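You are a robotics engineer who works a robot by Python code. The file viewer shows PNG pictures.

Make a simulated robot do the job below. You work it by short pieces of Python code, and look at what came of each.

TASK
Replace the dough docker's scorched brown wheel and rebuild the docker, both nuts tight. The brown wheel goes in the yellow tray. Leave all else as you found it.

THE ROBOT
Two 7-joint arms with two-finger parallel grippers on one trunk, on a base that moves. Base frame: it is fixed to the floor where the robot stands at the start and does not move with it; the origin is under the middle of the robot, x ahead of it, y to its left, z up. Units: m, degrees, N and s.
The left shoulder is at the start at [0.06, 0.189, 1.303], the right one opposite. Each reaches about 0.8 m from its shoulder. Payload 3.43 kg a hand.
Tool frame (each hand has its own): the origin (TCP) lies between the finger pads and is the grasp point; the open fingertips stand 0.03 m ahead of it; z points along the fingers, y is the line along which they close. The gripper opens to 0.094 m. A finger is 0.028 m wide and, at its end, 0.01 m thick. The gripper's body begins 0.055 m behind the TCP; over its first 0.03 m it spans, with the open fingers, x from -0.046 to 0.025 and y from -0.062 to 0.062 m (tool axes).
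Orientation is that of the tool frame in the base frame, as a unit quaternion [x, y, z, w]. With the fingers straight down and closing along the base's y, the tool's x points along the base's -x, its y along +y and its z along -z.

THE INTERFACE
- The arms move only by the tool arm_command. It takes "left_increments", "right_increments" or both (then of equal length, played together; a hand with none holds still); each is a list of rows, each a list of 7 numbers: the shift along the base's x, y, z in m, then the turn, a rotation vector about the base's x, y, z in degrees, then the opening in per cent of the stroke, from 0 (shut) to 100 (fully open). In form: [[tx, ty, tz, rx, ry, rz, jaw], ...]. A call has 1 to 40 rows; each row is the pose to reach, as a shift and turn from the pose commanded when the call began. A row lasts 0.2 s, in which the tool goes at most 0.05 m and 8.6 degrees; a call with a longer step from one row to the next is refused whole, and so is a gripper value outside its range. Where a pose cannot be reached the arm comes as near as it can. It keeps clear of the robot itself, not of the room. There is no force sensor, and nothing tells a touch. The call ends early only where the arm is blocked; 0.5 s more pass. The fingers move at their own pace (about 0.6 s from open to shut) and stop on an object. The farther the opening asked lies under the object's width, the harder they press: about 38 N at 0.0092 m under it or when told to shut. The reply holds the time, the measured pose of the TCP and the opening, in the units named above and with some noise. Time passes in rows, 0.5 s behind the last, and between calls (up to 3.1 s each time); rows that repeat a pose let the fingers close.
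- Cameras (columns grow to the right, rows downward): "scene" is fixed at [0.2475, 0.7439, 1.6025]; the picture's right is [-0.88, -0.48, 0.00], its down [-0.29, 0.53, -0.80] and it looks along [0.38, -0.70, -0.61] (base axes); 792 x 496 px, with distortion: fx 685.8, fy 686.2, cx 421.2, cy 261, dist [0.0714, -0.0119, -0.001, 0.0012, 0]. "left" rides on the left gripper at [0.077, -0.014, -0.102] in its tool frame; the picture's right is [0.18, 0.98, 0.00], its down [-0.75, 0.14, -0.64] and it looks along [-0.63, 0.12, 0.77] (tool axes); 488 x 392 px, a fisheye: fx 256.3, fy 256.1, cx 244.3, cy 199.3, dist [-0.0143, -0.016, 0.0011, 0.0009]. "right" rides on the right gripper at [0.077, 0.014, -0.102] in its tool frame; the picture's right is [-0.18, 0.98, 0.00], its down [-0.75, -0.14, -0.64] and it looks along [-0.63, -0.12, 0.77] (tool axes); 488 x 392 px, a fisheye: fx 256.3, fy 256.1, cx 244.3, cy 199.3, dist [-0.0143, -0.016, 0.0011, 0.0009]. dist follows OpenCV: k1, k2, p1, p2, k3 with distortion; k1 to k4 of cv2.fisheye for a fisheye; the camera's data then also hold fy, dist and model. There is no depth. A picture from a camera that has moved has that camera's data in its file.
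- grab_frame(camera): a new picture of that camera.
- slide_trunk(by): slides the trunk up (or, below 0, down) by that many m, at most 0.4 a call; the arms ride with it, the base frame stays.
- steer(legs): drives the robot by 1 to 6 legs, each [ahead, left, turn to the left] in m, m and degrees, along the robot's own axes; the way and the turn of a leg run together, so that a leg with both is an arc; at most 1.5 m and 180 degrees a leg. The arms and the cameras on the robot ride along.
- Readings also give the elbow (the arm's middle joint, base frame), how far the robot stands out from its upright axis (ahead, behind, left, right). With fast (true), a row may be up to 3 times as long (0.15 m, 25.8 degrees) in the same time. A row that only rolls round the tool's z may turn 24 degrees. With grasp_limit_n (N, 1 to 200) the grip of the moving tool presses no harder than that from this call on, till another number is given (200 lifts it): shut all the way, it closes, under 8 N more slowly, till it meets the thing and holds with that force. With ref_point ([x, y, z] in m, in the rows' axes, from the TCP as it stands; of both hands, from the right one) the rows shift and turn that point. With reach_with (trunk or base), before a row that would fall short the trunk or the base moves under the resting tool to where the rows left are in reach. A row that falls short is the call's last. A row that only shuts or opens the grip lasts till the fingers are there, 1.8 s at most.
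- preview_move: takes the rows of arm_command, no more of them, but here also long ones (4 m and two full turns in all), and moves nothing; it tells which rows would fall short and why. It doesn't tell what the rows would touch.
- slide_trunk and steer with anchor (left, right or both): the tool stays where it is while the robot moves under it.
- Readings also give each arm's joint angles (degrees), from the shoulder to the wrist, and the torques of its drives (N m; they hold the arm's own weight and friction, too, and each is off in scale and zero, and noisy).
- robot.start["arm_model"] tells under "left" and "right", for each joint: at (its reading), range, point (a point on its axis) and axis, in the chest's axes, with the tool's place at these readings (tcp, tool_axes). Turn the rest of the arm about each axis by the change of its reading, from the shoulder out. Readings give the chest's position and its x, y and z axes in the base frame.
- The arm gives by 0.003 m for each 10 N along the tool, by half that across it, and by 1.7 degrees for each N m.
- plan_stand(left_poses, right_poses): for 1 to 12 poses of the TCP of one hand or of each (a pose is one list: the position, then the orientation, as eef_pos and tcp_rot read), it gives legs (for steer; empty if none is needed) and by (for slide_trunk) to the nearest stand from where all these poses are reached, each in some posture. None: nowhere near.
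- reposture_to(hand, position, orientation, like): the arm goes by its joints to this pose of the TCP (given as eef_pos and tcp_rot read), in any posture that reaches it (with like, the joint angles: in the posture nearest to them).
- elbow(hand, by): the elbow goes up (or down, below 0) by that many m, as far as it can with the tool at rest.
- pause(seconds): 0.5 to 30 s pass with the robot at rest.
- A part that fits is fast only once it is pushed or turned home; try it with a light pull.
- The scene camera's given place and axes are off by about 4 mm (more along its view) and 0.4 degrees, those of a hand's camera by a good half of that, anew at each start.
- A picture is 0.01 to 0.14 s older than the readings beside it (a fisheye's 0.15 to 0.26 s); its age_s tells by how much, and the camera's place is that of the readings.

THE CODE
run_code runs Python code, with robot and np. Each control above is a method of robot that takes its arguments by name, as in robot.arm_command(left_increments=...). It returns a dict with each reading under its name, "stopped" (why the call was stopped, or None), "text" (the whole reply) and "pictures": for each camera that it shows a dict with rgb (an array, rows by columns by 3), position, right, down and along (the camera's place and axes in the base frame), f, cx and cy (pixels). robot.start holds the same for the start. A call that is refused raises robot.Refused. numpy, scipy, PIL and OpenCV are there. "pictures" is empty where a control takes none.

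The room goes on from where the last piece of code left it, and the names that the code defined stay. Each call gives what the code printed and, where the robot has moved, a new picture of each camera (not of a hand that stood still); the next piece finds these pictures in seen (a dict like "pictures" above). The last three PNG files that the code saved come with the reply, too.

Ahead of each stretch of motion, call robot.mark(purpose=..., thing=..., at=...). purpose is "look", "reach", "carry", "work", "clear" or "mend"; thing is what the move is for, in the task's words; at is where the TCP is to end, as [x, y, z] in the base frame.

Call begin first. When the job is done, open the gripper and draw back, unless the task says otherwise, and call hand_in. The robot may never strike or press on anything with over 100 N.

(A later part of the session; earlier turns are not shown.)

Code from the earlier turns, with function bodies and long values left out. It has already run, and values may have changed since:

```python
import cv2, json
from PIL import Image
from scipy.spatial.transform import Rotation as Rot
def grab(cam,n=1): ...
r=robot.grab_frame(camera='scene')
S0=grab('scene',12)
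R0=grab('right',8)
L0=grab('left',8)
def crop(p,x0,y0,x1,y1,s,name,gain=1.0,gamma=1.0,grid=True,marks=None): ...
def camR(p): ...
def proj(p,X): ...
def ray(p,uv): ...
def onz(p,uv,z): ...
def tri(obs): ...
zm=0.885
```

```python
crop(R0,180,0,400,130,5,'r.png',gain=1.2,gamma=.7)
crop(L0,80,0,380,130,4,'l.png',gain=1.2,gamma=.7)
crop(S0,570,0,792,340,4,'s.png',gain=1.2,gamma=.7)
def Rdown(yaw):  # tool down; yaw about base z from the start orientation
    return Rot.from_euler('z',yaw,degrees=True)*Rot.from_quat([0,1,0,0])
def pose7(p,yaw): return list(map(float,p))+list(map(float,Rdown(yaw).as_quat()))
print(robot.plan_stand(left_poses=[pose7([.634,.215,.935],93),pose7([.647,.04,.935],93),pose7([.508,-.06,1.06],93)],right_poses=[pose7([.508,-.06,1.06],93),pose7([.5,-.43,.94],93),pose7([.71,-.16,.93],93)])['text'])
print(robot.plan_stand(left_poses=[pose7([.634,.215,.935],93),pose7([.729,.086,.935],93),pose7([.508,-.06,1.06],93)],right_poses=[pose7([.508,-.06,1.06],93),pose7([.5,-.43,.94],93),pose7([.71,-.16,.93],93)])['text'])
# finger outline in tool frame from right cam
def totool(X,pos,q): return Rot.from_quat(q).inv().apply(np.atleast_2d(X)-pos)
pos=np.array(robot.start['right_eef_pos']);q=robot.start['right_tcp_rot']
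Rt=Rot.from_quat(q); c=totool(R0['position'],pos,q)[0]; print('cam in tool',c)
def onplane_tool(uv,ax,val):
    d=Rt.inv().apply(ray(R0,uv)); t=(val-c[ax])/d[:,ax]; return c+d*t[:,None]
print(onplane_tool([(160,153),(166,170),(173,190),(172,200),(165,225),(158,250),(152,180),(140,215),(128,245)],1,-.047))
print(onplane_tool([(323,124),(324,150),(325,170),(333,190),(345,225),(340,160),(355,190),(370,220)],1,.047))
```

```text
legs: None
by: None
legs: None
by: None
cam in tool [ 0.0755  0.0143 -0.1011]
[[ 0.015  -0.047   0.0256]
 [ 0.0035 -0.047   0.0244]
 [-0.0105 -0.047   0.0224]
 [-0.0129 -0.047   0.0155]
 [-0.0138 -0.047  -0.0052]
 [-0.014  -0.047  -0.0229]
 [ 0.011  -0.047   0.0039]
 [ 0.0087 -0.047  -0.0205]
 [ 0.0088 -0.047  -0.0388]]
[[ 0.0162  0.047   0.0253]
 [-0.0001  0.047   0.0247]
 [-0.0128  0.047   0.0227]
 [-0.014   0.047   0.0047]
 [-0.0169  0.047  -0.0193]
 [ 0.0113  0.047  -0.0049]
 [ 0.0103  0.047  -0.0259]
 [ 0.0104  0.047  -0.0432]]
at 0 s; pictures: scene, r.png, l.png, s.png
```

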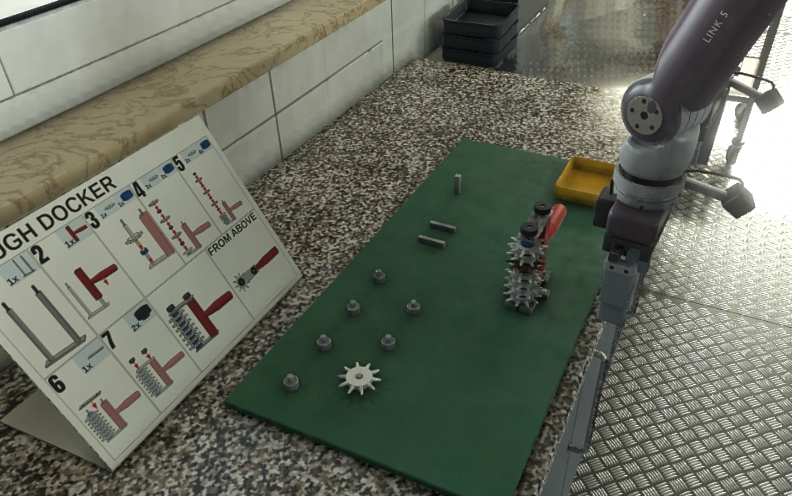

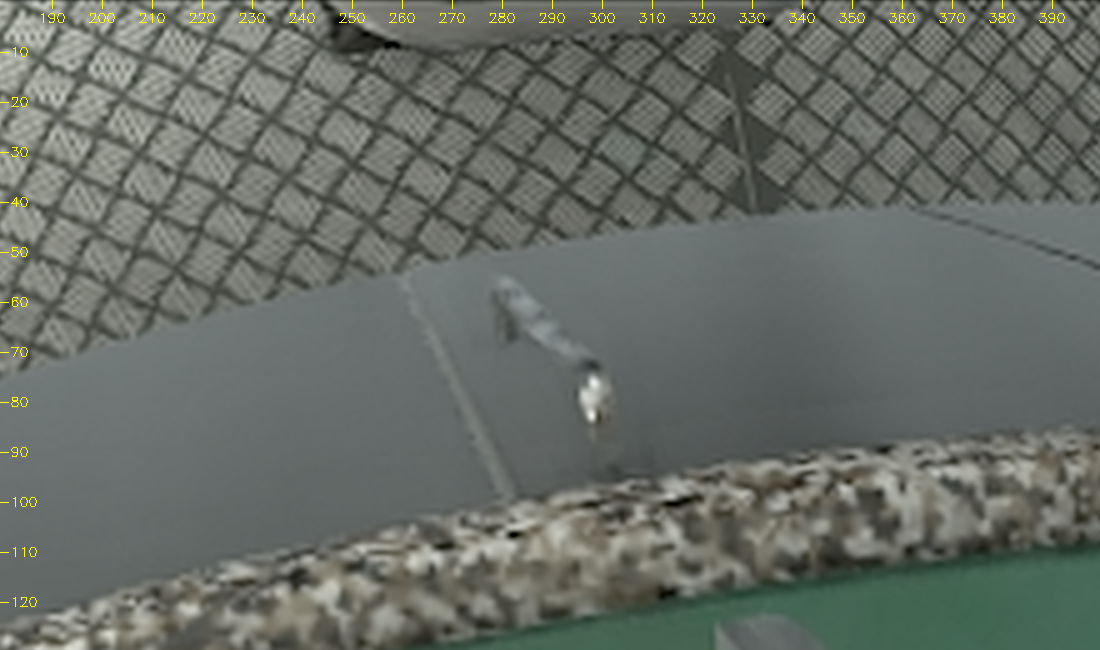

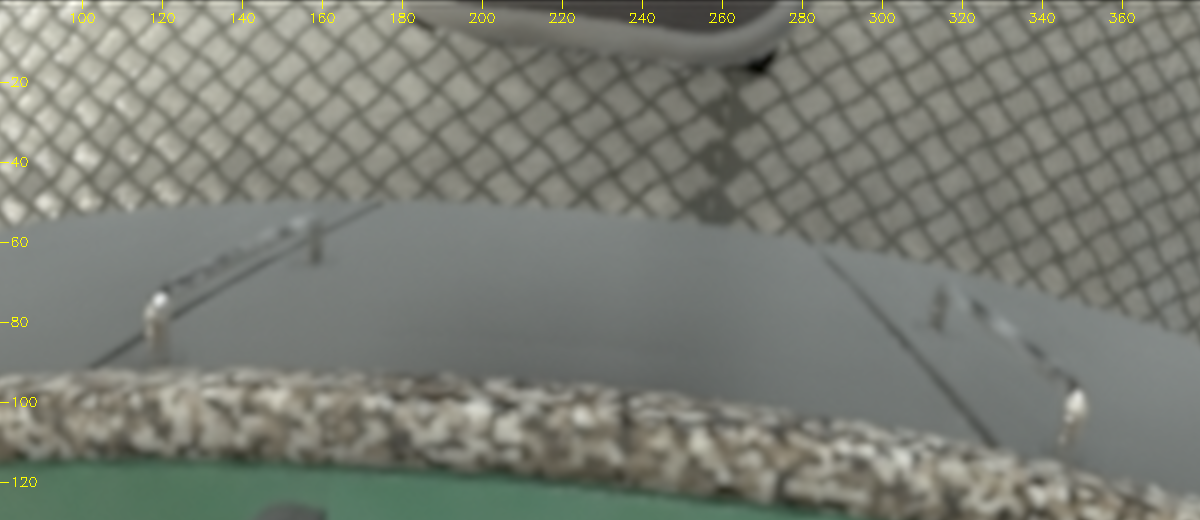

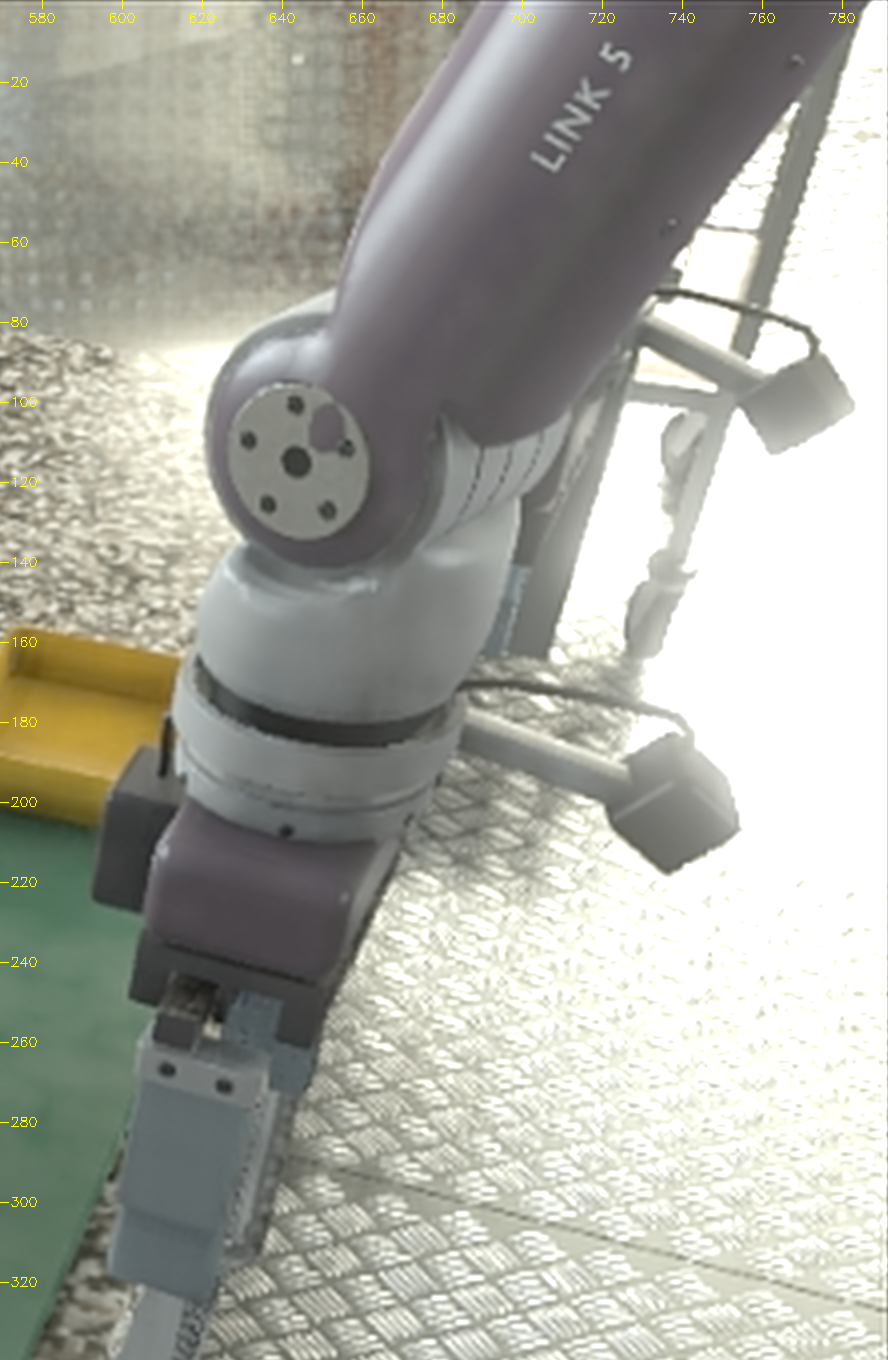

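```python
def ps(**k):
    r=robot.plan_stand(**k); return r['legs'],r['by']
print('L spare',ps(left_poses=[pose7([.634,.215,.935],93)]))
print('L docker',ps(left_poses=[pose7([.508,-.06,1.06],93)]))
print('L both',ps(left_poses=[pose7([.634,.215,.935],93),pose7([.508,-.06,1.06],93),pose7([.647,.04,.935],93)]))
print('L both+far',ps(left_poses=[pose7([.634,.215,.935],93),pose7([.508,-.06,1.06],93),pose7([.729,.086,.935],93),pose7([.734,.0,.935],93)]))
print('R',ps(right_poses=[pose7([.508,-.06,1.06],93),pose7([.5,-.43,.94],93)]))
print('R bars',ps(right_poses=[pose7([.508,-.06,1.06],93),pose7([.5,-.43,.94],93),pose7([.71,-.16,.93],93)]))
print('R all',ps(right_poses=[pose7([.508,-.06,1.06],93),pose7([.5,-.43,.94],93),pose7([.634,.215,.935],93)]))
def onplane(p,uv,ax,val):
    d=ray(p,uv); t=(val-p['position'][ax])/d[:,ax]; return p['position']+d*t[:,None]
print('tip',onplane(S0,[(597.5,318),(620.5,324.5)],1,0.0884+.057)-np.array([0.3379,0.0884,1.1102]))
print('handle top',tri([(R0,(299,76)),(L0,(119,75))]))
print('handle bot',tri([(R0,(280,56)),(L0,(156,55))]))
print('base front',onz(L0,[(230,11),(268,15)],.2),onz(R0,[(265,9)],.2))
print('counter edge',onz(L0,[(130,100),(250,106)],.885),onz(R0,[(300,103),(200,124)],.885))
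```

```text
L spare ([[0.075, 0.0, 0.0], [0.0, 0.0, -15.0]], -0.1)
L docker ([[0.075, 0.0, 0.0]], 0.0)
L both ([[0.075, -0.075, 0.0], [0.0, 0.0, -15.0]], -0.1)
L both+far ([[0.075, 0.0, 0.0], [0.0, 0.0, -60.0]], -0.1)
R ([[0.075, 0.0, 0.0]], 0.0)
R bars ([[0.075, 0.0, 0.0], [0.0, 0.0, 30.0]], -0.1)
R all ([[0.075, 0.075, 0.0], [0.0, 0.0, 30.0]], -0.1)
tip [[ 0.0126  0.057  -0.0251]
 [-0.0129  0.057  -0.0236]]
handle top (array([ 0.3766, -0.1387,  0.7651]), [array([0.15, 0.8 ]), array([ 0.08, -0.75])])
handle bot (array([ 0.3736, -0.1407,  0.5304]), [array([0.21, 0.99]), array([ 0.1 , -0.96])])
base front [[0.2235 0.0161 0.2   ]
 [0.2129 0.1555 0.2   ]] [[ 0.224  -0.1294  0.2   ]]
counter edge [[ 0.3839 -0.0642  0.885 ]
 [ 0.3722  0.1029  0.885 ]] [[ 0.383  -0.162   0.885 ]
 [ 0.3894 -0.2971  0.885 ]]
at 0 s; pictures: scene
```

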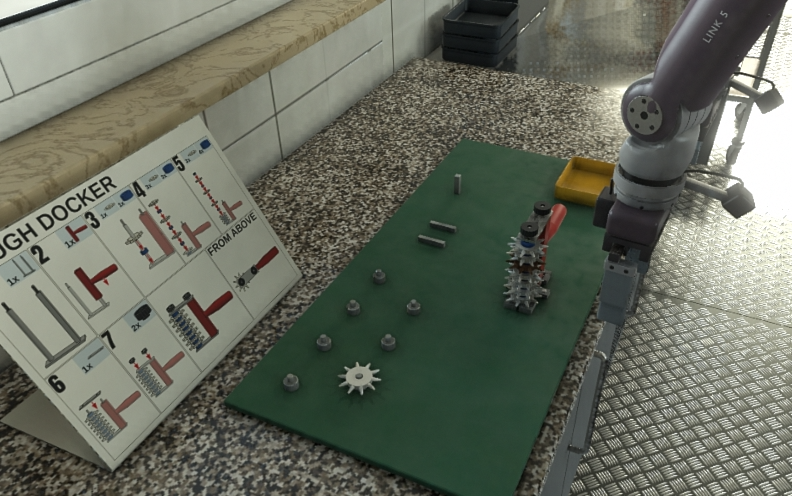

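```python
robot.mark(purpose="reach",thing="dough docker's nut",at=[0.454,-0.229,1.102])
r=robot.steer(legs=[[0.11,0,0]])
print(r['text'])
last=r
S1=grab('scene',6); R1=grab('right',6); L1=grab('left',6)
print(R1['position'],R1['posestd'])
crop(R1,0,0,488,392,2.5,'r.png',gain=1.2,gamma=.8)
crop(L1,0,0,488,392,2.5,'l.png',gain=1.2,gamma=.8)
```

```text
time_s: 1.9
left_eef_pos: [0.4495, 0.0886, 1.1125]
left_tcp_rot: [0.0, 1.0, 0.001, -0.001]
left_grip_width: 0.0941
left_joint angles: [-20.0, 12.9, 27.1, 118.6, 0.0, 21.3, 20.0]
left_joint torques: [-0.6, -11.94, -7.77, -2.14, -0.05, -0.04, 0.01]
left_elbow: [0.3273, 0.1337, 1.5555]
right_eef_pos: [0.4548, -0.23, 1.1025]
right_tcp_rot: [0.0, 1.0, 0.0, -0.001]
right_grip_width: 0.094
right_joint angles: [8.0, 17.1, 21.9, 124.1, 0.1, 16.9, -8.1]
right_joint torques: [0.0, -6.53, -8.33, -3.39, 0.04, -0.01, 0.09]
right_elbow: [0.345, -0.2135, 1.555]
trunk travel left (down, up): [-0.875, 0.115]
robot x, y, heading: [0.1117, 0.0027, 0.1]
stands out: [0.39, 0.233, 0.272, 0.291]
chest position: [0.1139, -0.0008, 1.3018]
chest axes: [[1.0, 0.0, -0.0011], [0.0, 1.0, 0.0004], [0.0011, -0.0004, 1.0]]
[ 0.379  -0.2133  1.2033] [0. 0. 0. 0. 0. 0. 0. 0. 0. 0. 0. 0.]
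at 2 s; pictures: scene, right, left, r.png, l.png
```

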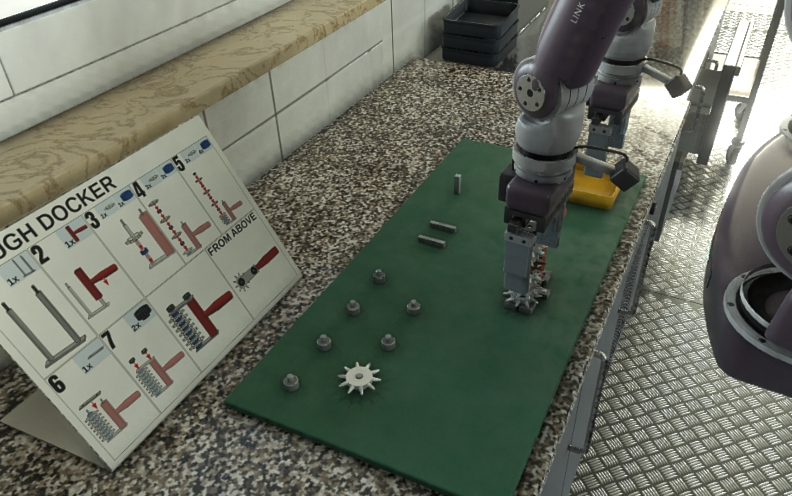

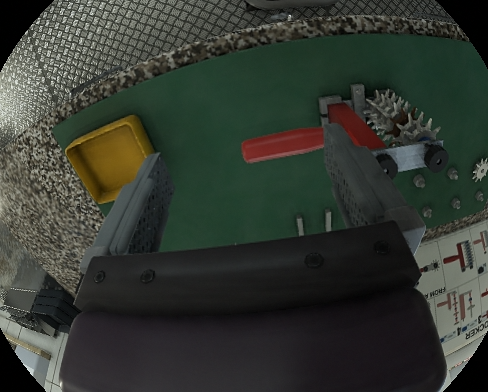

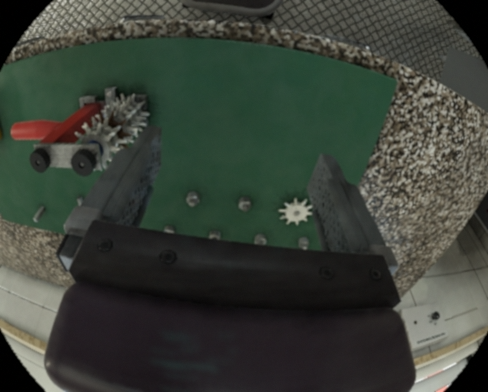

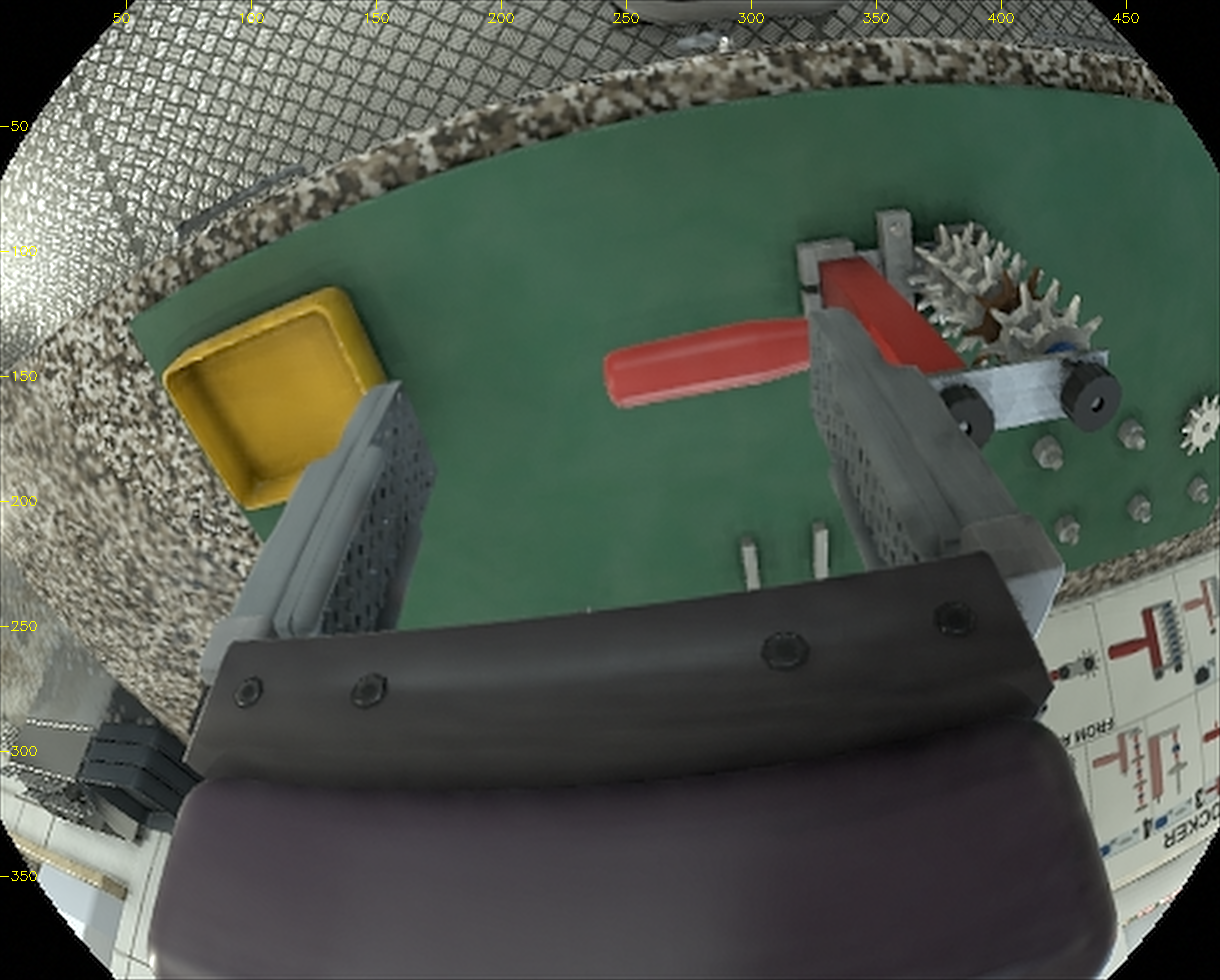

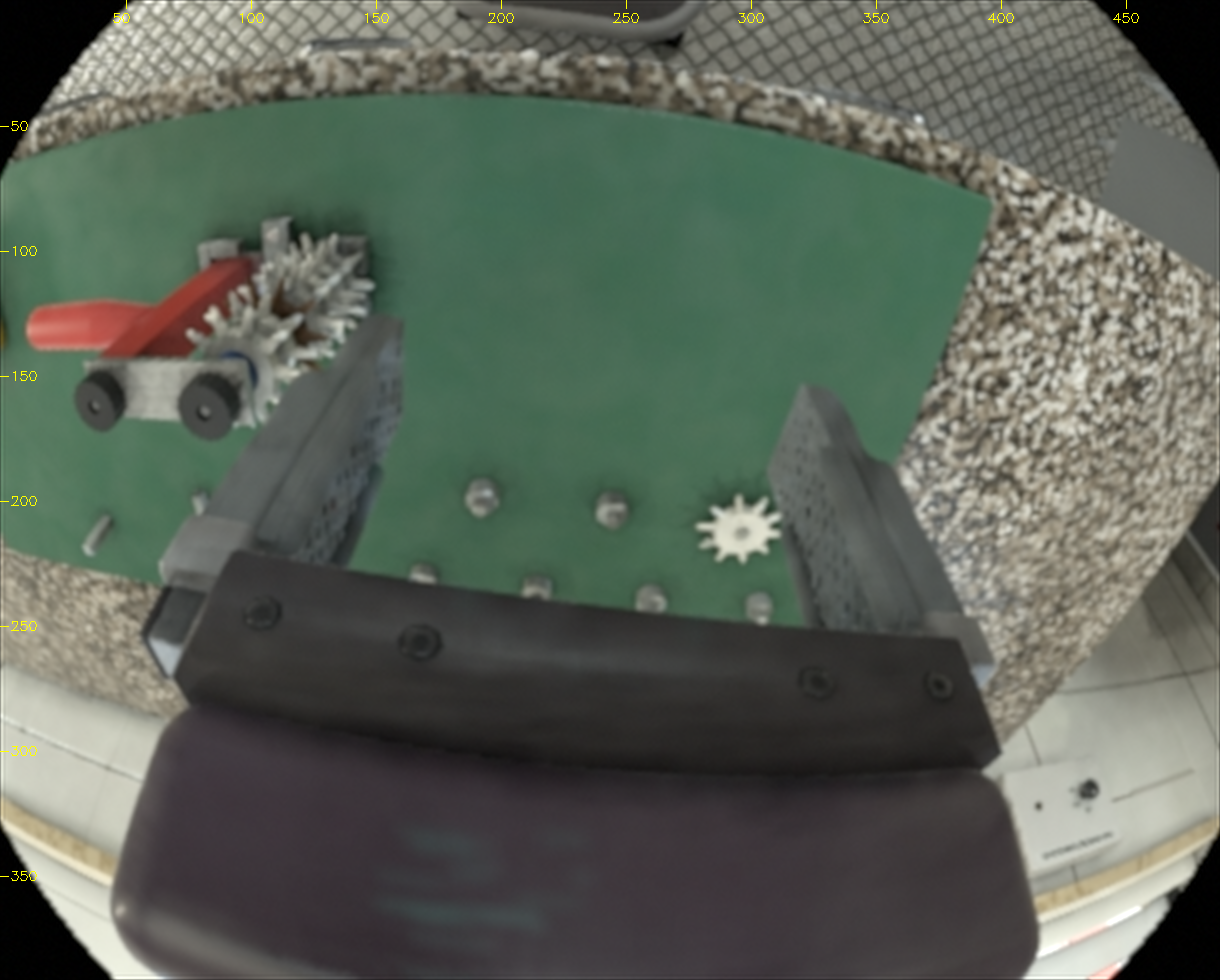

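```python
print(L0['position'],L1['position'],L1['position']-L0['position'])
for P_ in (R0,R1,L0,L1): print(P_['position'],P_['right'],P_['down'],P_['along'])
print({k:(v['position'],v['age_s']) for k,v in seen.items()})
crop(R1,310,75,460,185,8,'r.png',gain=1.3,gamma=.7)
crop(L1,15,75,165,185,8,'l.png',gain=1.2,gamma=.8)
a=crop(R1,405,150,488,225,8,None,gain=1.2,gamma=.8); b=crop(L1,180,175,320,250,8,None,gain=1.2,gamma=.8)
Image.fromarray(np.hstack([a,b])).save('p.png')
```

```text
[0.2629 0.074  1.2124] [0.3732 0.0727 1.2135] [ 0.1103 -0.0013  0.0011]
[ 0.2689 -0.2145  1.2031] [0.1827 0.9832 0.0006] [ 0.755  -0.1407  0.6404] [ 0.6297 -0.1165 -0.7681]
[ 0.379  -0.2133  1.2033] [ 0.1829  0.9831 -0.0006] [ 0.7544 -0.14    0.6412] [ 0.6304 -0.1177 -0.7674]
[0.2629 0.074  1.2124] [-0.1835  0.983   0.0024] [0.7542 0.1392 0.6417] [ 0.6304  0.1196 -0.767 ]
[0.3732 0.0727 1.2135] [-0.1833  0.9831  0.0021] [0.755  0.1395 0.6407] [ 0.6296  0.119  -0.7678]
{'scene': (array([0.2475, 0.7439, 1.6025]), 0.095), 'right': (array([ 0.379 , -0.2133,  1.2033]), 0.193), 'left': (array([0.3732, 0.0727, 1.2135]), 0.213)}
at 2 s; pictures: r.png, l.png, p.png
```

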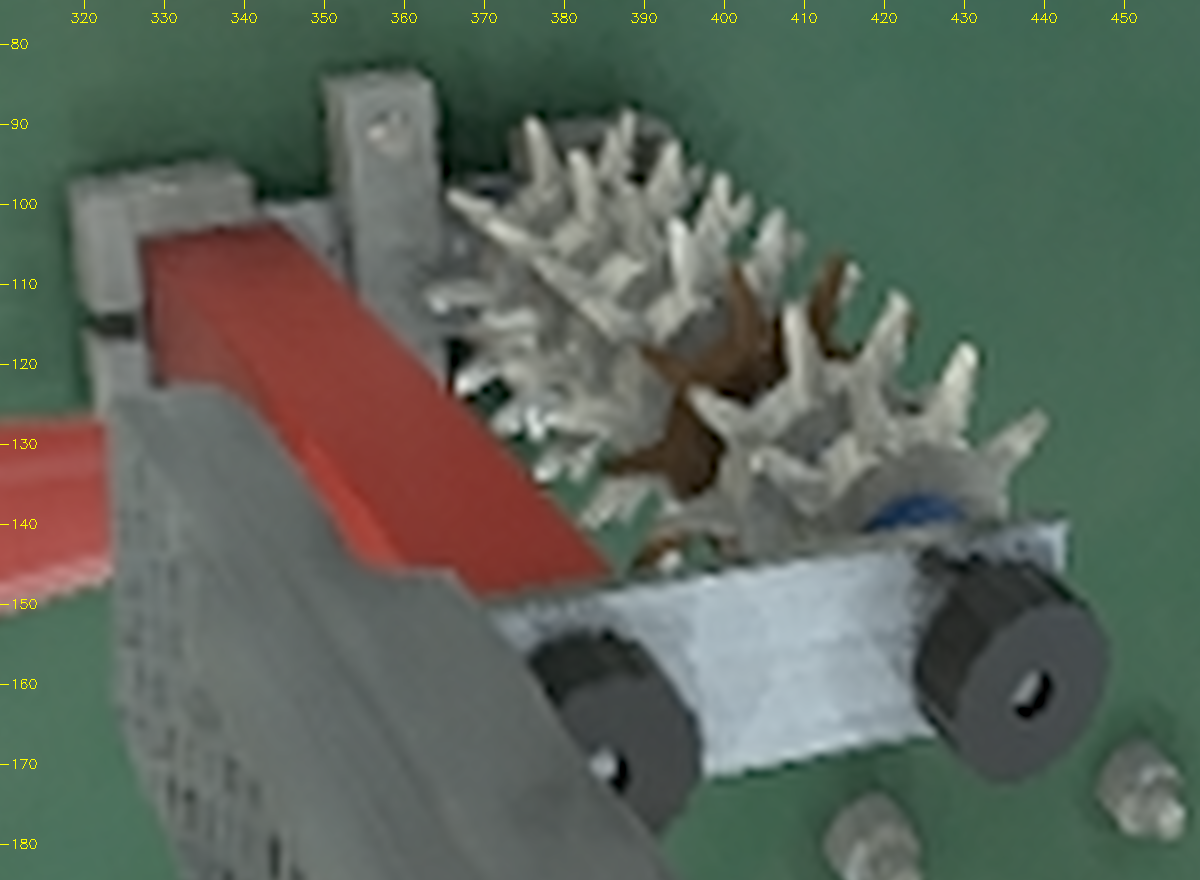

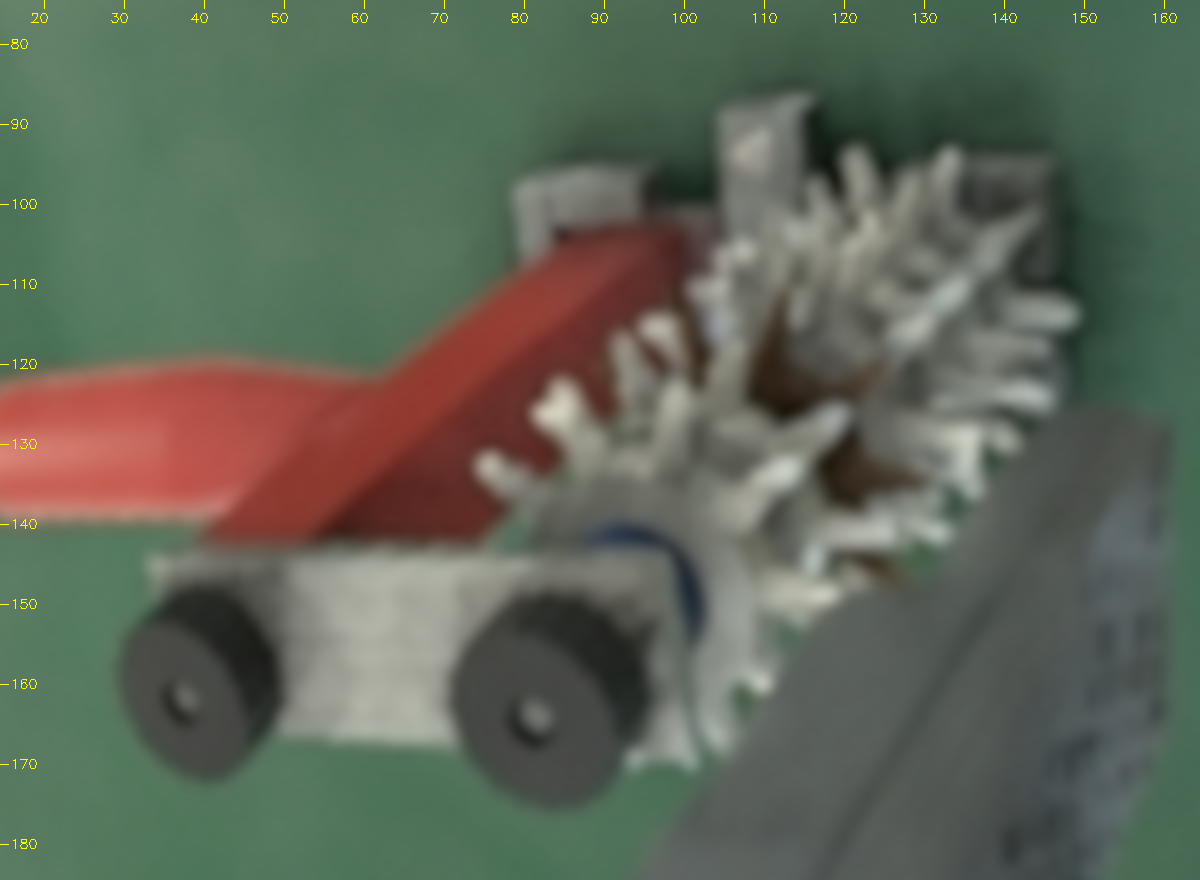

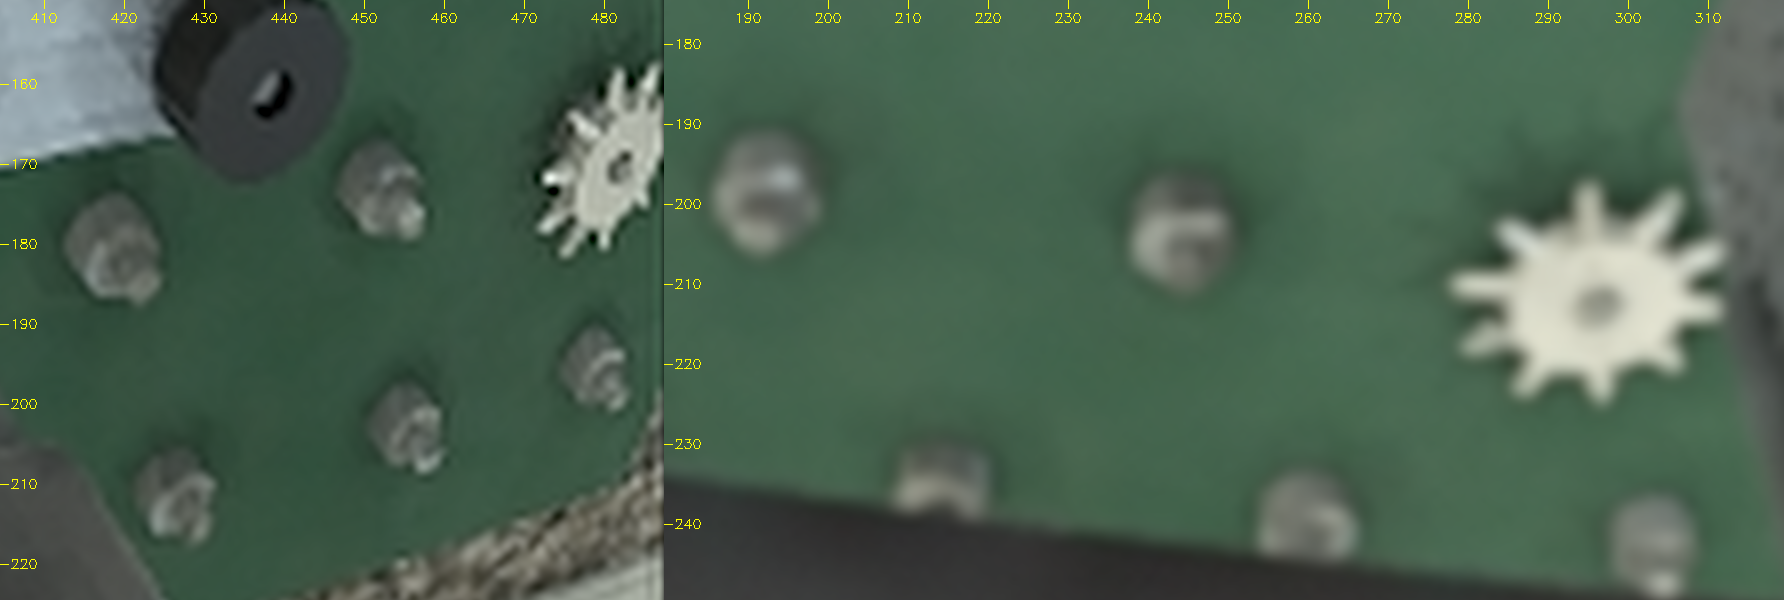

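```python
from scipy.optimize import least_squares
print('A',tri([(S0,(529,226)),(R1,(438.3,160.8)),(L1,(80.8,164.2))]))
print('B',tri([(S0,(542.2,205)),(R1,(385.0,170.5)),(L1,(37.3,162))]))
print('plate c',tri([(R1,(442.7,139.8)),(L1,(96.5,143.5))]))
print('b1',tri([(S0,(412.7,300.3)),(R1,(422.3,185.2)),(L1,(191.5,204))]))
print('b2',tri([(S0,(387.3,335.2)),(R0,(439,220)),(R1,(455.7,177)),(L1,(245,208.5))]))
print('spare',tri([(S0,(358.2,375.2)),(R0,(465.2,211.5)),(R1,(482,170.3)),(L1,(296.2,212.5))]))
print('clamp screw',tri([(S0,(544,290)),(R1,(358,91)),(L1,(108.5,93))]))
print('mat corner L',tri([(L0,(368,143)),(L1,(396.5,80))]))
print('mat corner R',tri([(R0,(80,182)),(R1,(52.5,126)),(S1,(640,171))]))
print('tray',onz(R1,[(134,115),(65,147),(99,203),(153,152)],.922))
print('bars',onz(R1,[(298.5,217),(327.5,210)],.902), onz(S0,[(431,221),(455,227),(419,235.5),(444,242)],.902))
```

```text
A (array([ 0.5027, -0.0542,  1.0395]), [array([2.12, 0.24]), array([-0.75,  1.86]), array([1.9 , 1.01])])
B (array([ 0.5061, -0.1153,  1.0396]), [array([1.78, 0.46]), array([-0.46,  2.12]), array([1.23, 0.71])])
plate c (array([ 0.4856, -0.0423,  1.0272]), [array([-0.01, -0.1 ]), array([-0.01,  0.11])])
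b1 (array([0.6429, 0.043 , 0.9143]), [array([ 1.68, -0.21]), array([-1.12,  1.1 ]), array([2.18, 0.26])])
b2 (array([0.6374, 0.1278, 0.9129]), [array([1.98, 0.15]), array([-0.14,  0.62]), array([-1.19,  0.91]), array([2.52, 0.05])])
spare (array([0.6325, 0.2128, 0.9117]), [array([ 2.18, -0.02]), array([-0.28,  0.42]), array([-1.27,  0.91]), array([2.91, 0.24])])
clamp screw (array([ 0.4781, -0.0882,  0.9053]), [array([ 1.39, -0.31]), array([-0.45,  1.1 ]), array([1.37, 0.17])])
mat corner L (array([0.3855, 0.2919, 0.8879]), [array([0.99, 0.56]), array([-1.09, -0.58])])
mat corner R (array([ 0.4337, -0.5271,  0.9024]), [array([1.34, 3.12]), array([-0.25,  3.99]), array([4.96, 3.52])])
tray [[ 0.4532 -0.3646  0.922 ]
 [ 0.4632 -0.4976  0.922 ]
 [ 0.5743 -0.4925  0.922 ]
 [ 0.5093 -0.3588  0.922 ]]
bars [[ 0.6805 -0.1783  0.902 ]
 [ 0.6742 -0.1286  0.902 ]] [[ 0.7313 -0.1777  0.902 ]
 [ 0.6842 -0.1814  0.902 ]
 [ 0.7284 -0.127   0.902 ]
 [ 0.6805 -0.1307  0.902 ]]
at 2 s; pictures: none, as the robot has not moved
```

```python
STROKE=0.094
cmd={'left':dict(p=np.array([0.4490,0.0883,1.1115]),yaw=0.0,w=0.094),'right':dict(p=np.array([0.4550,-0.2292,1.1020]),yaw=0.0,w=0.094)}
LOG=[]
def ease(t): return t*t*(3-2*t)
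def prof(n,ramp=2):
    v=np.array([min(1,(i+.6)/(ramp+.6),(n-1-i+.6)/(ramp+.6)) for i in range(n)]); return np.cumsum(v)/v.sum()
def seg(a,b,vs=0.04,vr=8.0,n=None,ramp=2,nmin=1):
    # a,b = [x,y,z,yaw,w]
    a=np.array(a,float);b=np.array(b,float)
    d=np.linalg.norm(b[:3]-a[:3]); dr=abs(b[3]-a[3])
    if n is None:
        n=nmin
        while True:
            s=np.diff(np.r_[0,prof(n,ramp)]).max()
            if s*d<=vs+1e-9 and s*dr<=vr+1e-9: break
            n+=1
    return [a+(b-a)*s for s in prof(n,ramp)]
def cur(h): c=cmd[h]; return np.r_[c['p'],c['yaw'],c['w']]
def torows(h,path):
    c=cur(h); return [[float(p[0]-c[0]),float(p[1]-c[1]),float(p[2]-c[2]),0.0,0.0,float(p[3]-c[3]),float(np.clip(p[4]/STROKE*100,0,100))] for p in path]
def yawtilt(q):
    R=Rot.from_quat(q); x=R.apply([1,0,0]); z=R.apply([0,0,1])
    return np.degrees(np.arctan2(-x[1],-x[0])),np.degrees(z[:2])
def report(r,hands=('left','right')):
    for h in hands:
        y,t=yawtilt(r[h+'_tcp_rot']); c=cmd[h]
        print(h,'cmd',c['p'],round(c['yaw'],1),'| err mm',np.round((np.array(r[h+'_eef_pos'])-c['p'])*1e3,1),'yawerr',round((y-c['yaw']+180)%360-180,2),'tilt',np.round(t,2),'w',r[h+'_grip_width'])
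        print('   q',r[h+'_joint angles'],'tau',r[h+'_joint torques'])
    print('t',r['time_s'],'stopped',r['stopped'],'chest',r['chest position'])
def go(left=None,right=None,quiet=False,**kw):
    global last
    P={h:list(p) for h,p in (('left',left),('right',right)) if p is not None}
    n=max(len(p) for p in P.values())
    for h in P: P[h]+= [P[h][-1]]*(n-len(P[h]))
    r=robot.arm_command(**{h+'_increments':torows(h,p) for h,p in P.items()},**kw)
    for h,p in P.items(): cmd[h]=dict(p=np.array(p[-1][:3]),yaw=float(p[-1][3]),w=float(p[-1][4]))
    last=r; LOG.append(dict(cmd={h:dict(cmd[h]) for h in cmd},r={k:v for k,v in r.items() if k!='pictures'}))
    if not quiet: report(r,P.keys())
    extra=[l for l in r['text'].split('\n') if not any(l.startswith(s) for s in ('time_s','left_','right_','trunk','robot x','stands','chest'))]
    if extra: print('TEXT:',extra)
    return r
def preview(left=None,right=None):
    P={h:list(p) for h,p in (('left',left),('right',right)) if p is not None}
    n=max(len(p) for p in P.values())
    for h in P: P[h]+= [P[h][-1]]*(n-len(P[h]))
    print(robot.preview_move(**{h+'_increments':torows(h,p) for h,p in P.items()})['text'])
VIEWS={}
def snap(name,cam,n=6):
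    p=grab(cam,n); p['cam']=cam
    if cam!='scene':
        p['cmd']=cur(cam).copy(); p['tcp']=np.array(last[cam+'_eef_pos']); p['q']=np.array(last[cam+'_tcp_rot']); p['joints']=np.array(last[cam+'_joint angles'])
    VIEWS[name]=p; return p
for nm,p,cam,rd in (('S0',S0,'scene',None),('S1',S1,'scene',None),('R0',R0,'right',robot.start),('L0',L0,'left',robot.start),('R1',R1,'right',last),('L1',L1,'left',last)):
    p['cam']=cam
    if rd is not None: p['tcp']=np.array(rd[cam+'_eef_pos']); p['q']=np.array(rd[cam+'_tcp_rot']); p['joints']=np.array(rd[cam+'_joint angles']); p['cmd']=np.r_[cmd[cam]['p']-(np.array([.1108,0,0]) if nm[1]=='0' else 0),0,.094]
    VIEWS[nm]=p
Lp=seg(cur('left'),[0.565,0.15,1.11,-86.6,0.040])
Rp=seg(cur('right'),[0.495,-0.16,1.095,-86.6,0.060])
preview(left=Lp,right=Rp)
Rp2=Rp+seg(Rp[-1],[0.506,-0.115,1.078,-150,0.042])
preview(right=Rp2)
```

```text
every row is in reach
every row is in reach
at 2 s; pictures: scene
```

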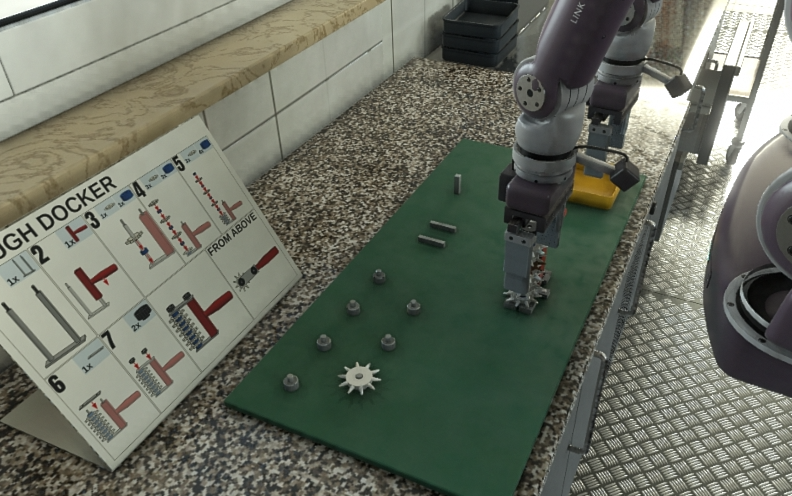

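```python
robot.mark(purpose="reach",thing="handle-side nut",at=[0.506,-0.115,1.056])
Rp=seg(cur('right'),[0.500,-0.130,1.092,-86.6,0.060])
r=go(left=Lp,right=Rp)
R2=snap('R2','right'); L2=snap('L2','left'); S2=snap('S2','scene')
crop(R2,150,0,340,200,6,'r.png',gain=1.3,gamma=.7)
crop(L2,0,0,488,260,2.5,'l.png',gain=1.2,gamma=.8)
```

```text
left cmd [0.565 0.15  1.11 ] -86.6 | err mm [-1.8 -0.7 -1. ] yawerr 0.0 tilt [-0.08  0.08] w 0.0397
   q [-5.7, 27.6, 21.0, 98.3, -0.2, 33.1, -80.6] tau [-0.59, -15.93, -9.3, -2.7, 0.0, -0.01, 0.02]
right cmd [ 0.5   -0.13   1.092] -86.6 | err mm [-1.4  0.6  1.9] yawerr 0.0 tilt [-0.33  0.15] w 0.0598
   q [-10.2, 23.9, 20.3, 114.0, 0.4, 21.9, 96.4] tau [-0.08, -7.61, -9.59, -4.18, -0.04, 0.01, 0.09]
t 5.9 stopped None chest [0.1125, -0.0003, 1.3028]
TEXT: ["left joints allow a turn about the tool's z of: [90.0, -250.0]", "right joints allow a turn about the tool's z of: [70.0, -270.0]"]
at 6 s; pictures: scene, right, left, r.png, l.png
```

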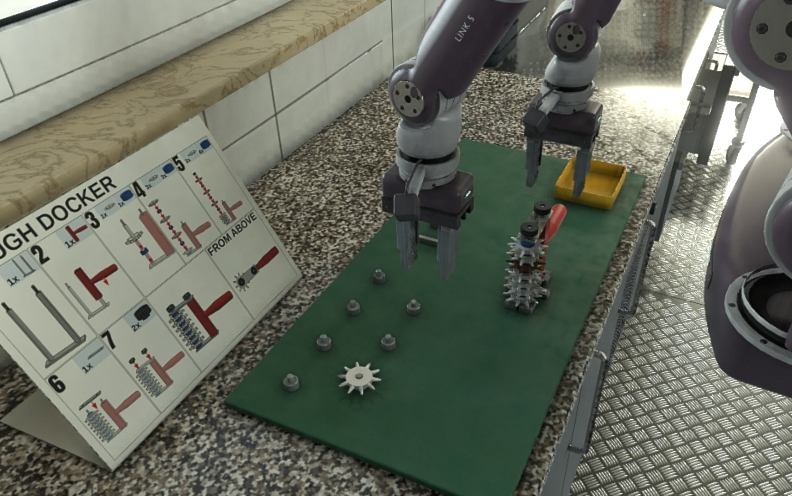

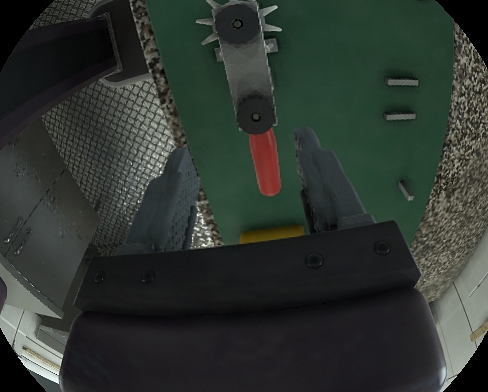

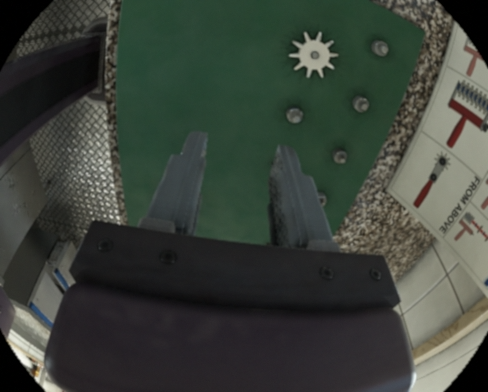

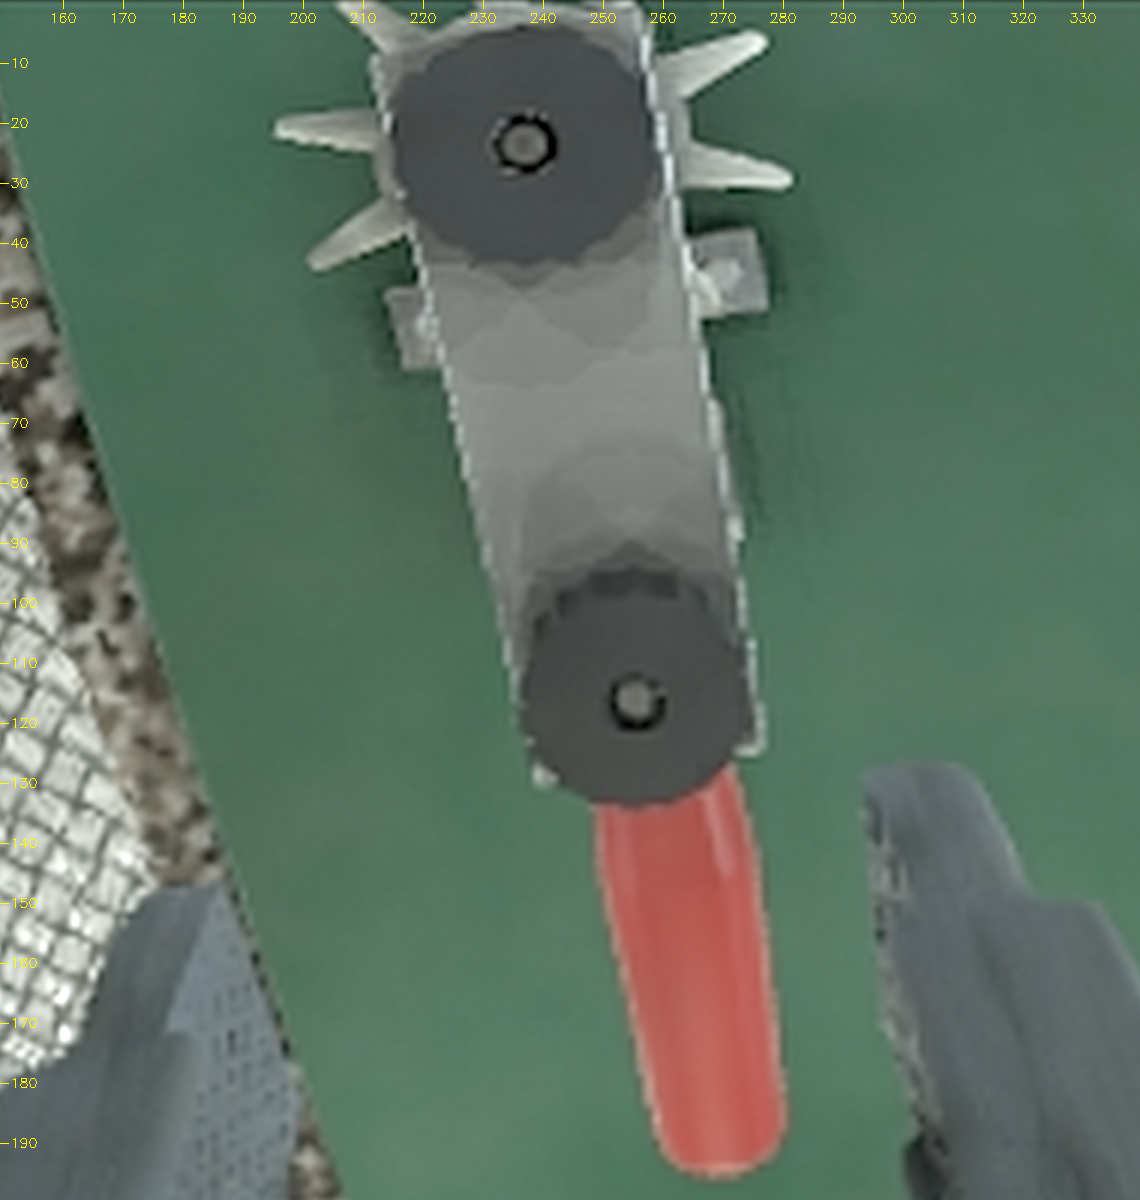

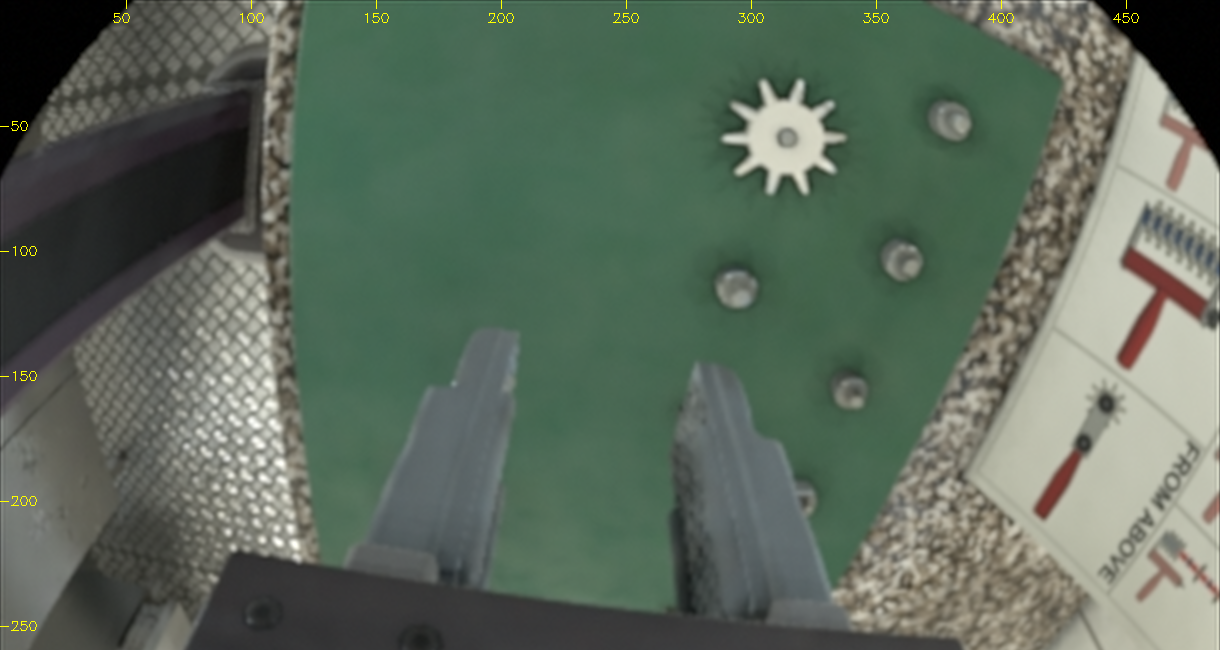

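```python
print('A',tri([(R1,(438.3,160.8)),(L1,(80.8,164.2)),(R2,(236.7,23.2))]))
print('B',tri([(R1,(385.0,170.5)),(L1,(37.3,162)),(R2,(255.4,116.4))]))
r=go(right=seg(cur('right'),[0.506,-0.115,1.078,-152,0.040]))
R3=snap('R3','right'); S3=snap('S3','scene')
crop(R3,190,50,400,230,6,'r.png',gain=1.3,gamma=.7)
crop(S3,505,130,600,260,9,'s.png',gain=1.3,gamma=.8)
```

```text
A (array([ 0.5027, -0.0532,  1.0394]), [array([-0.16,  1.71]), array([2.74, 1.04]), array([-4.35,  3.99])])
B (array([ 0.5065, -0.1148,  1.0386]), [array([-0.53,  1.79]), array([2.12, 0.54]), array([-3.73,  2.57])])
right cmd [ 0.506 -0.115  1.078] -152.0 | err mm [-1.4  1.   0.7] yawerr 0.13 tilt [-0.11 -0.03] w 0.0403
   q [-12.7, 26.6, 21.4, 111.3, -0.3, 20.8, 164.8] tau [0.11, -7.66, -10.1, -4.01, 0.03, 0.06, 0.05]
t 8.7 stopped None chest [0.1125, -0.0002, 1.3028]
TEXT: ["right joints allow a turn about the tool's z of: [0.0, -330.0]"]
at 9 s; pictures: scene, right, r.png, s.png
```

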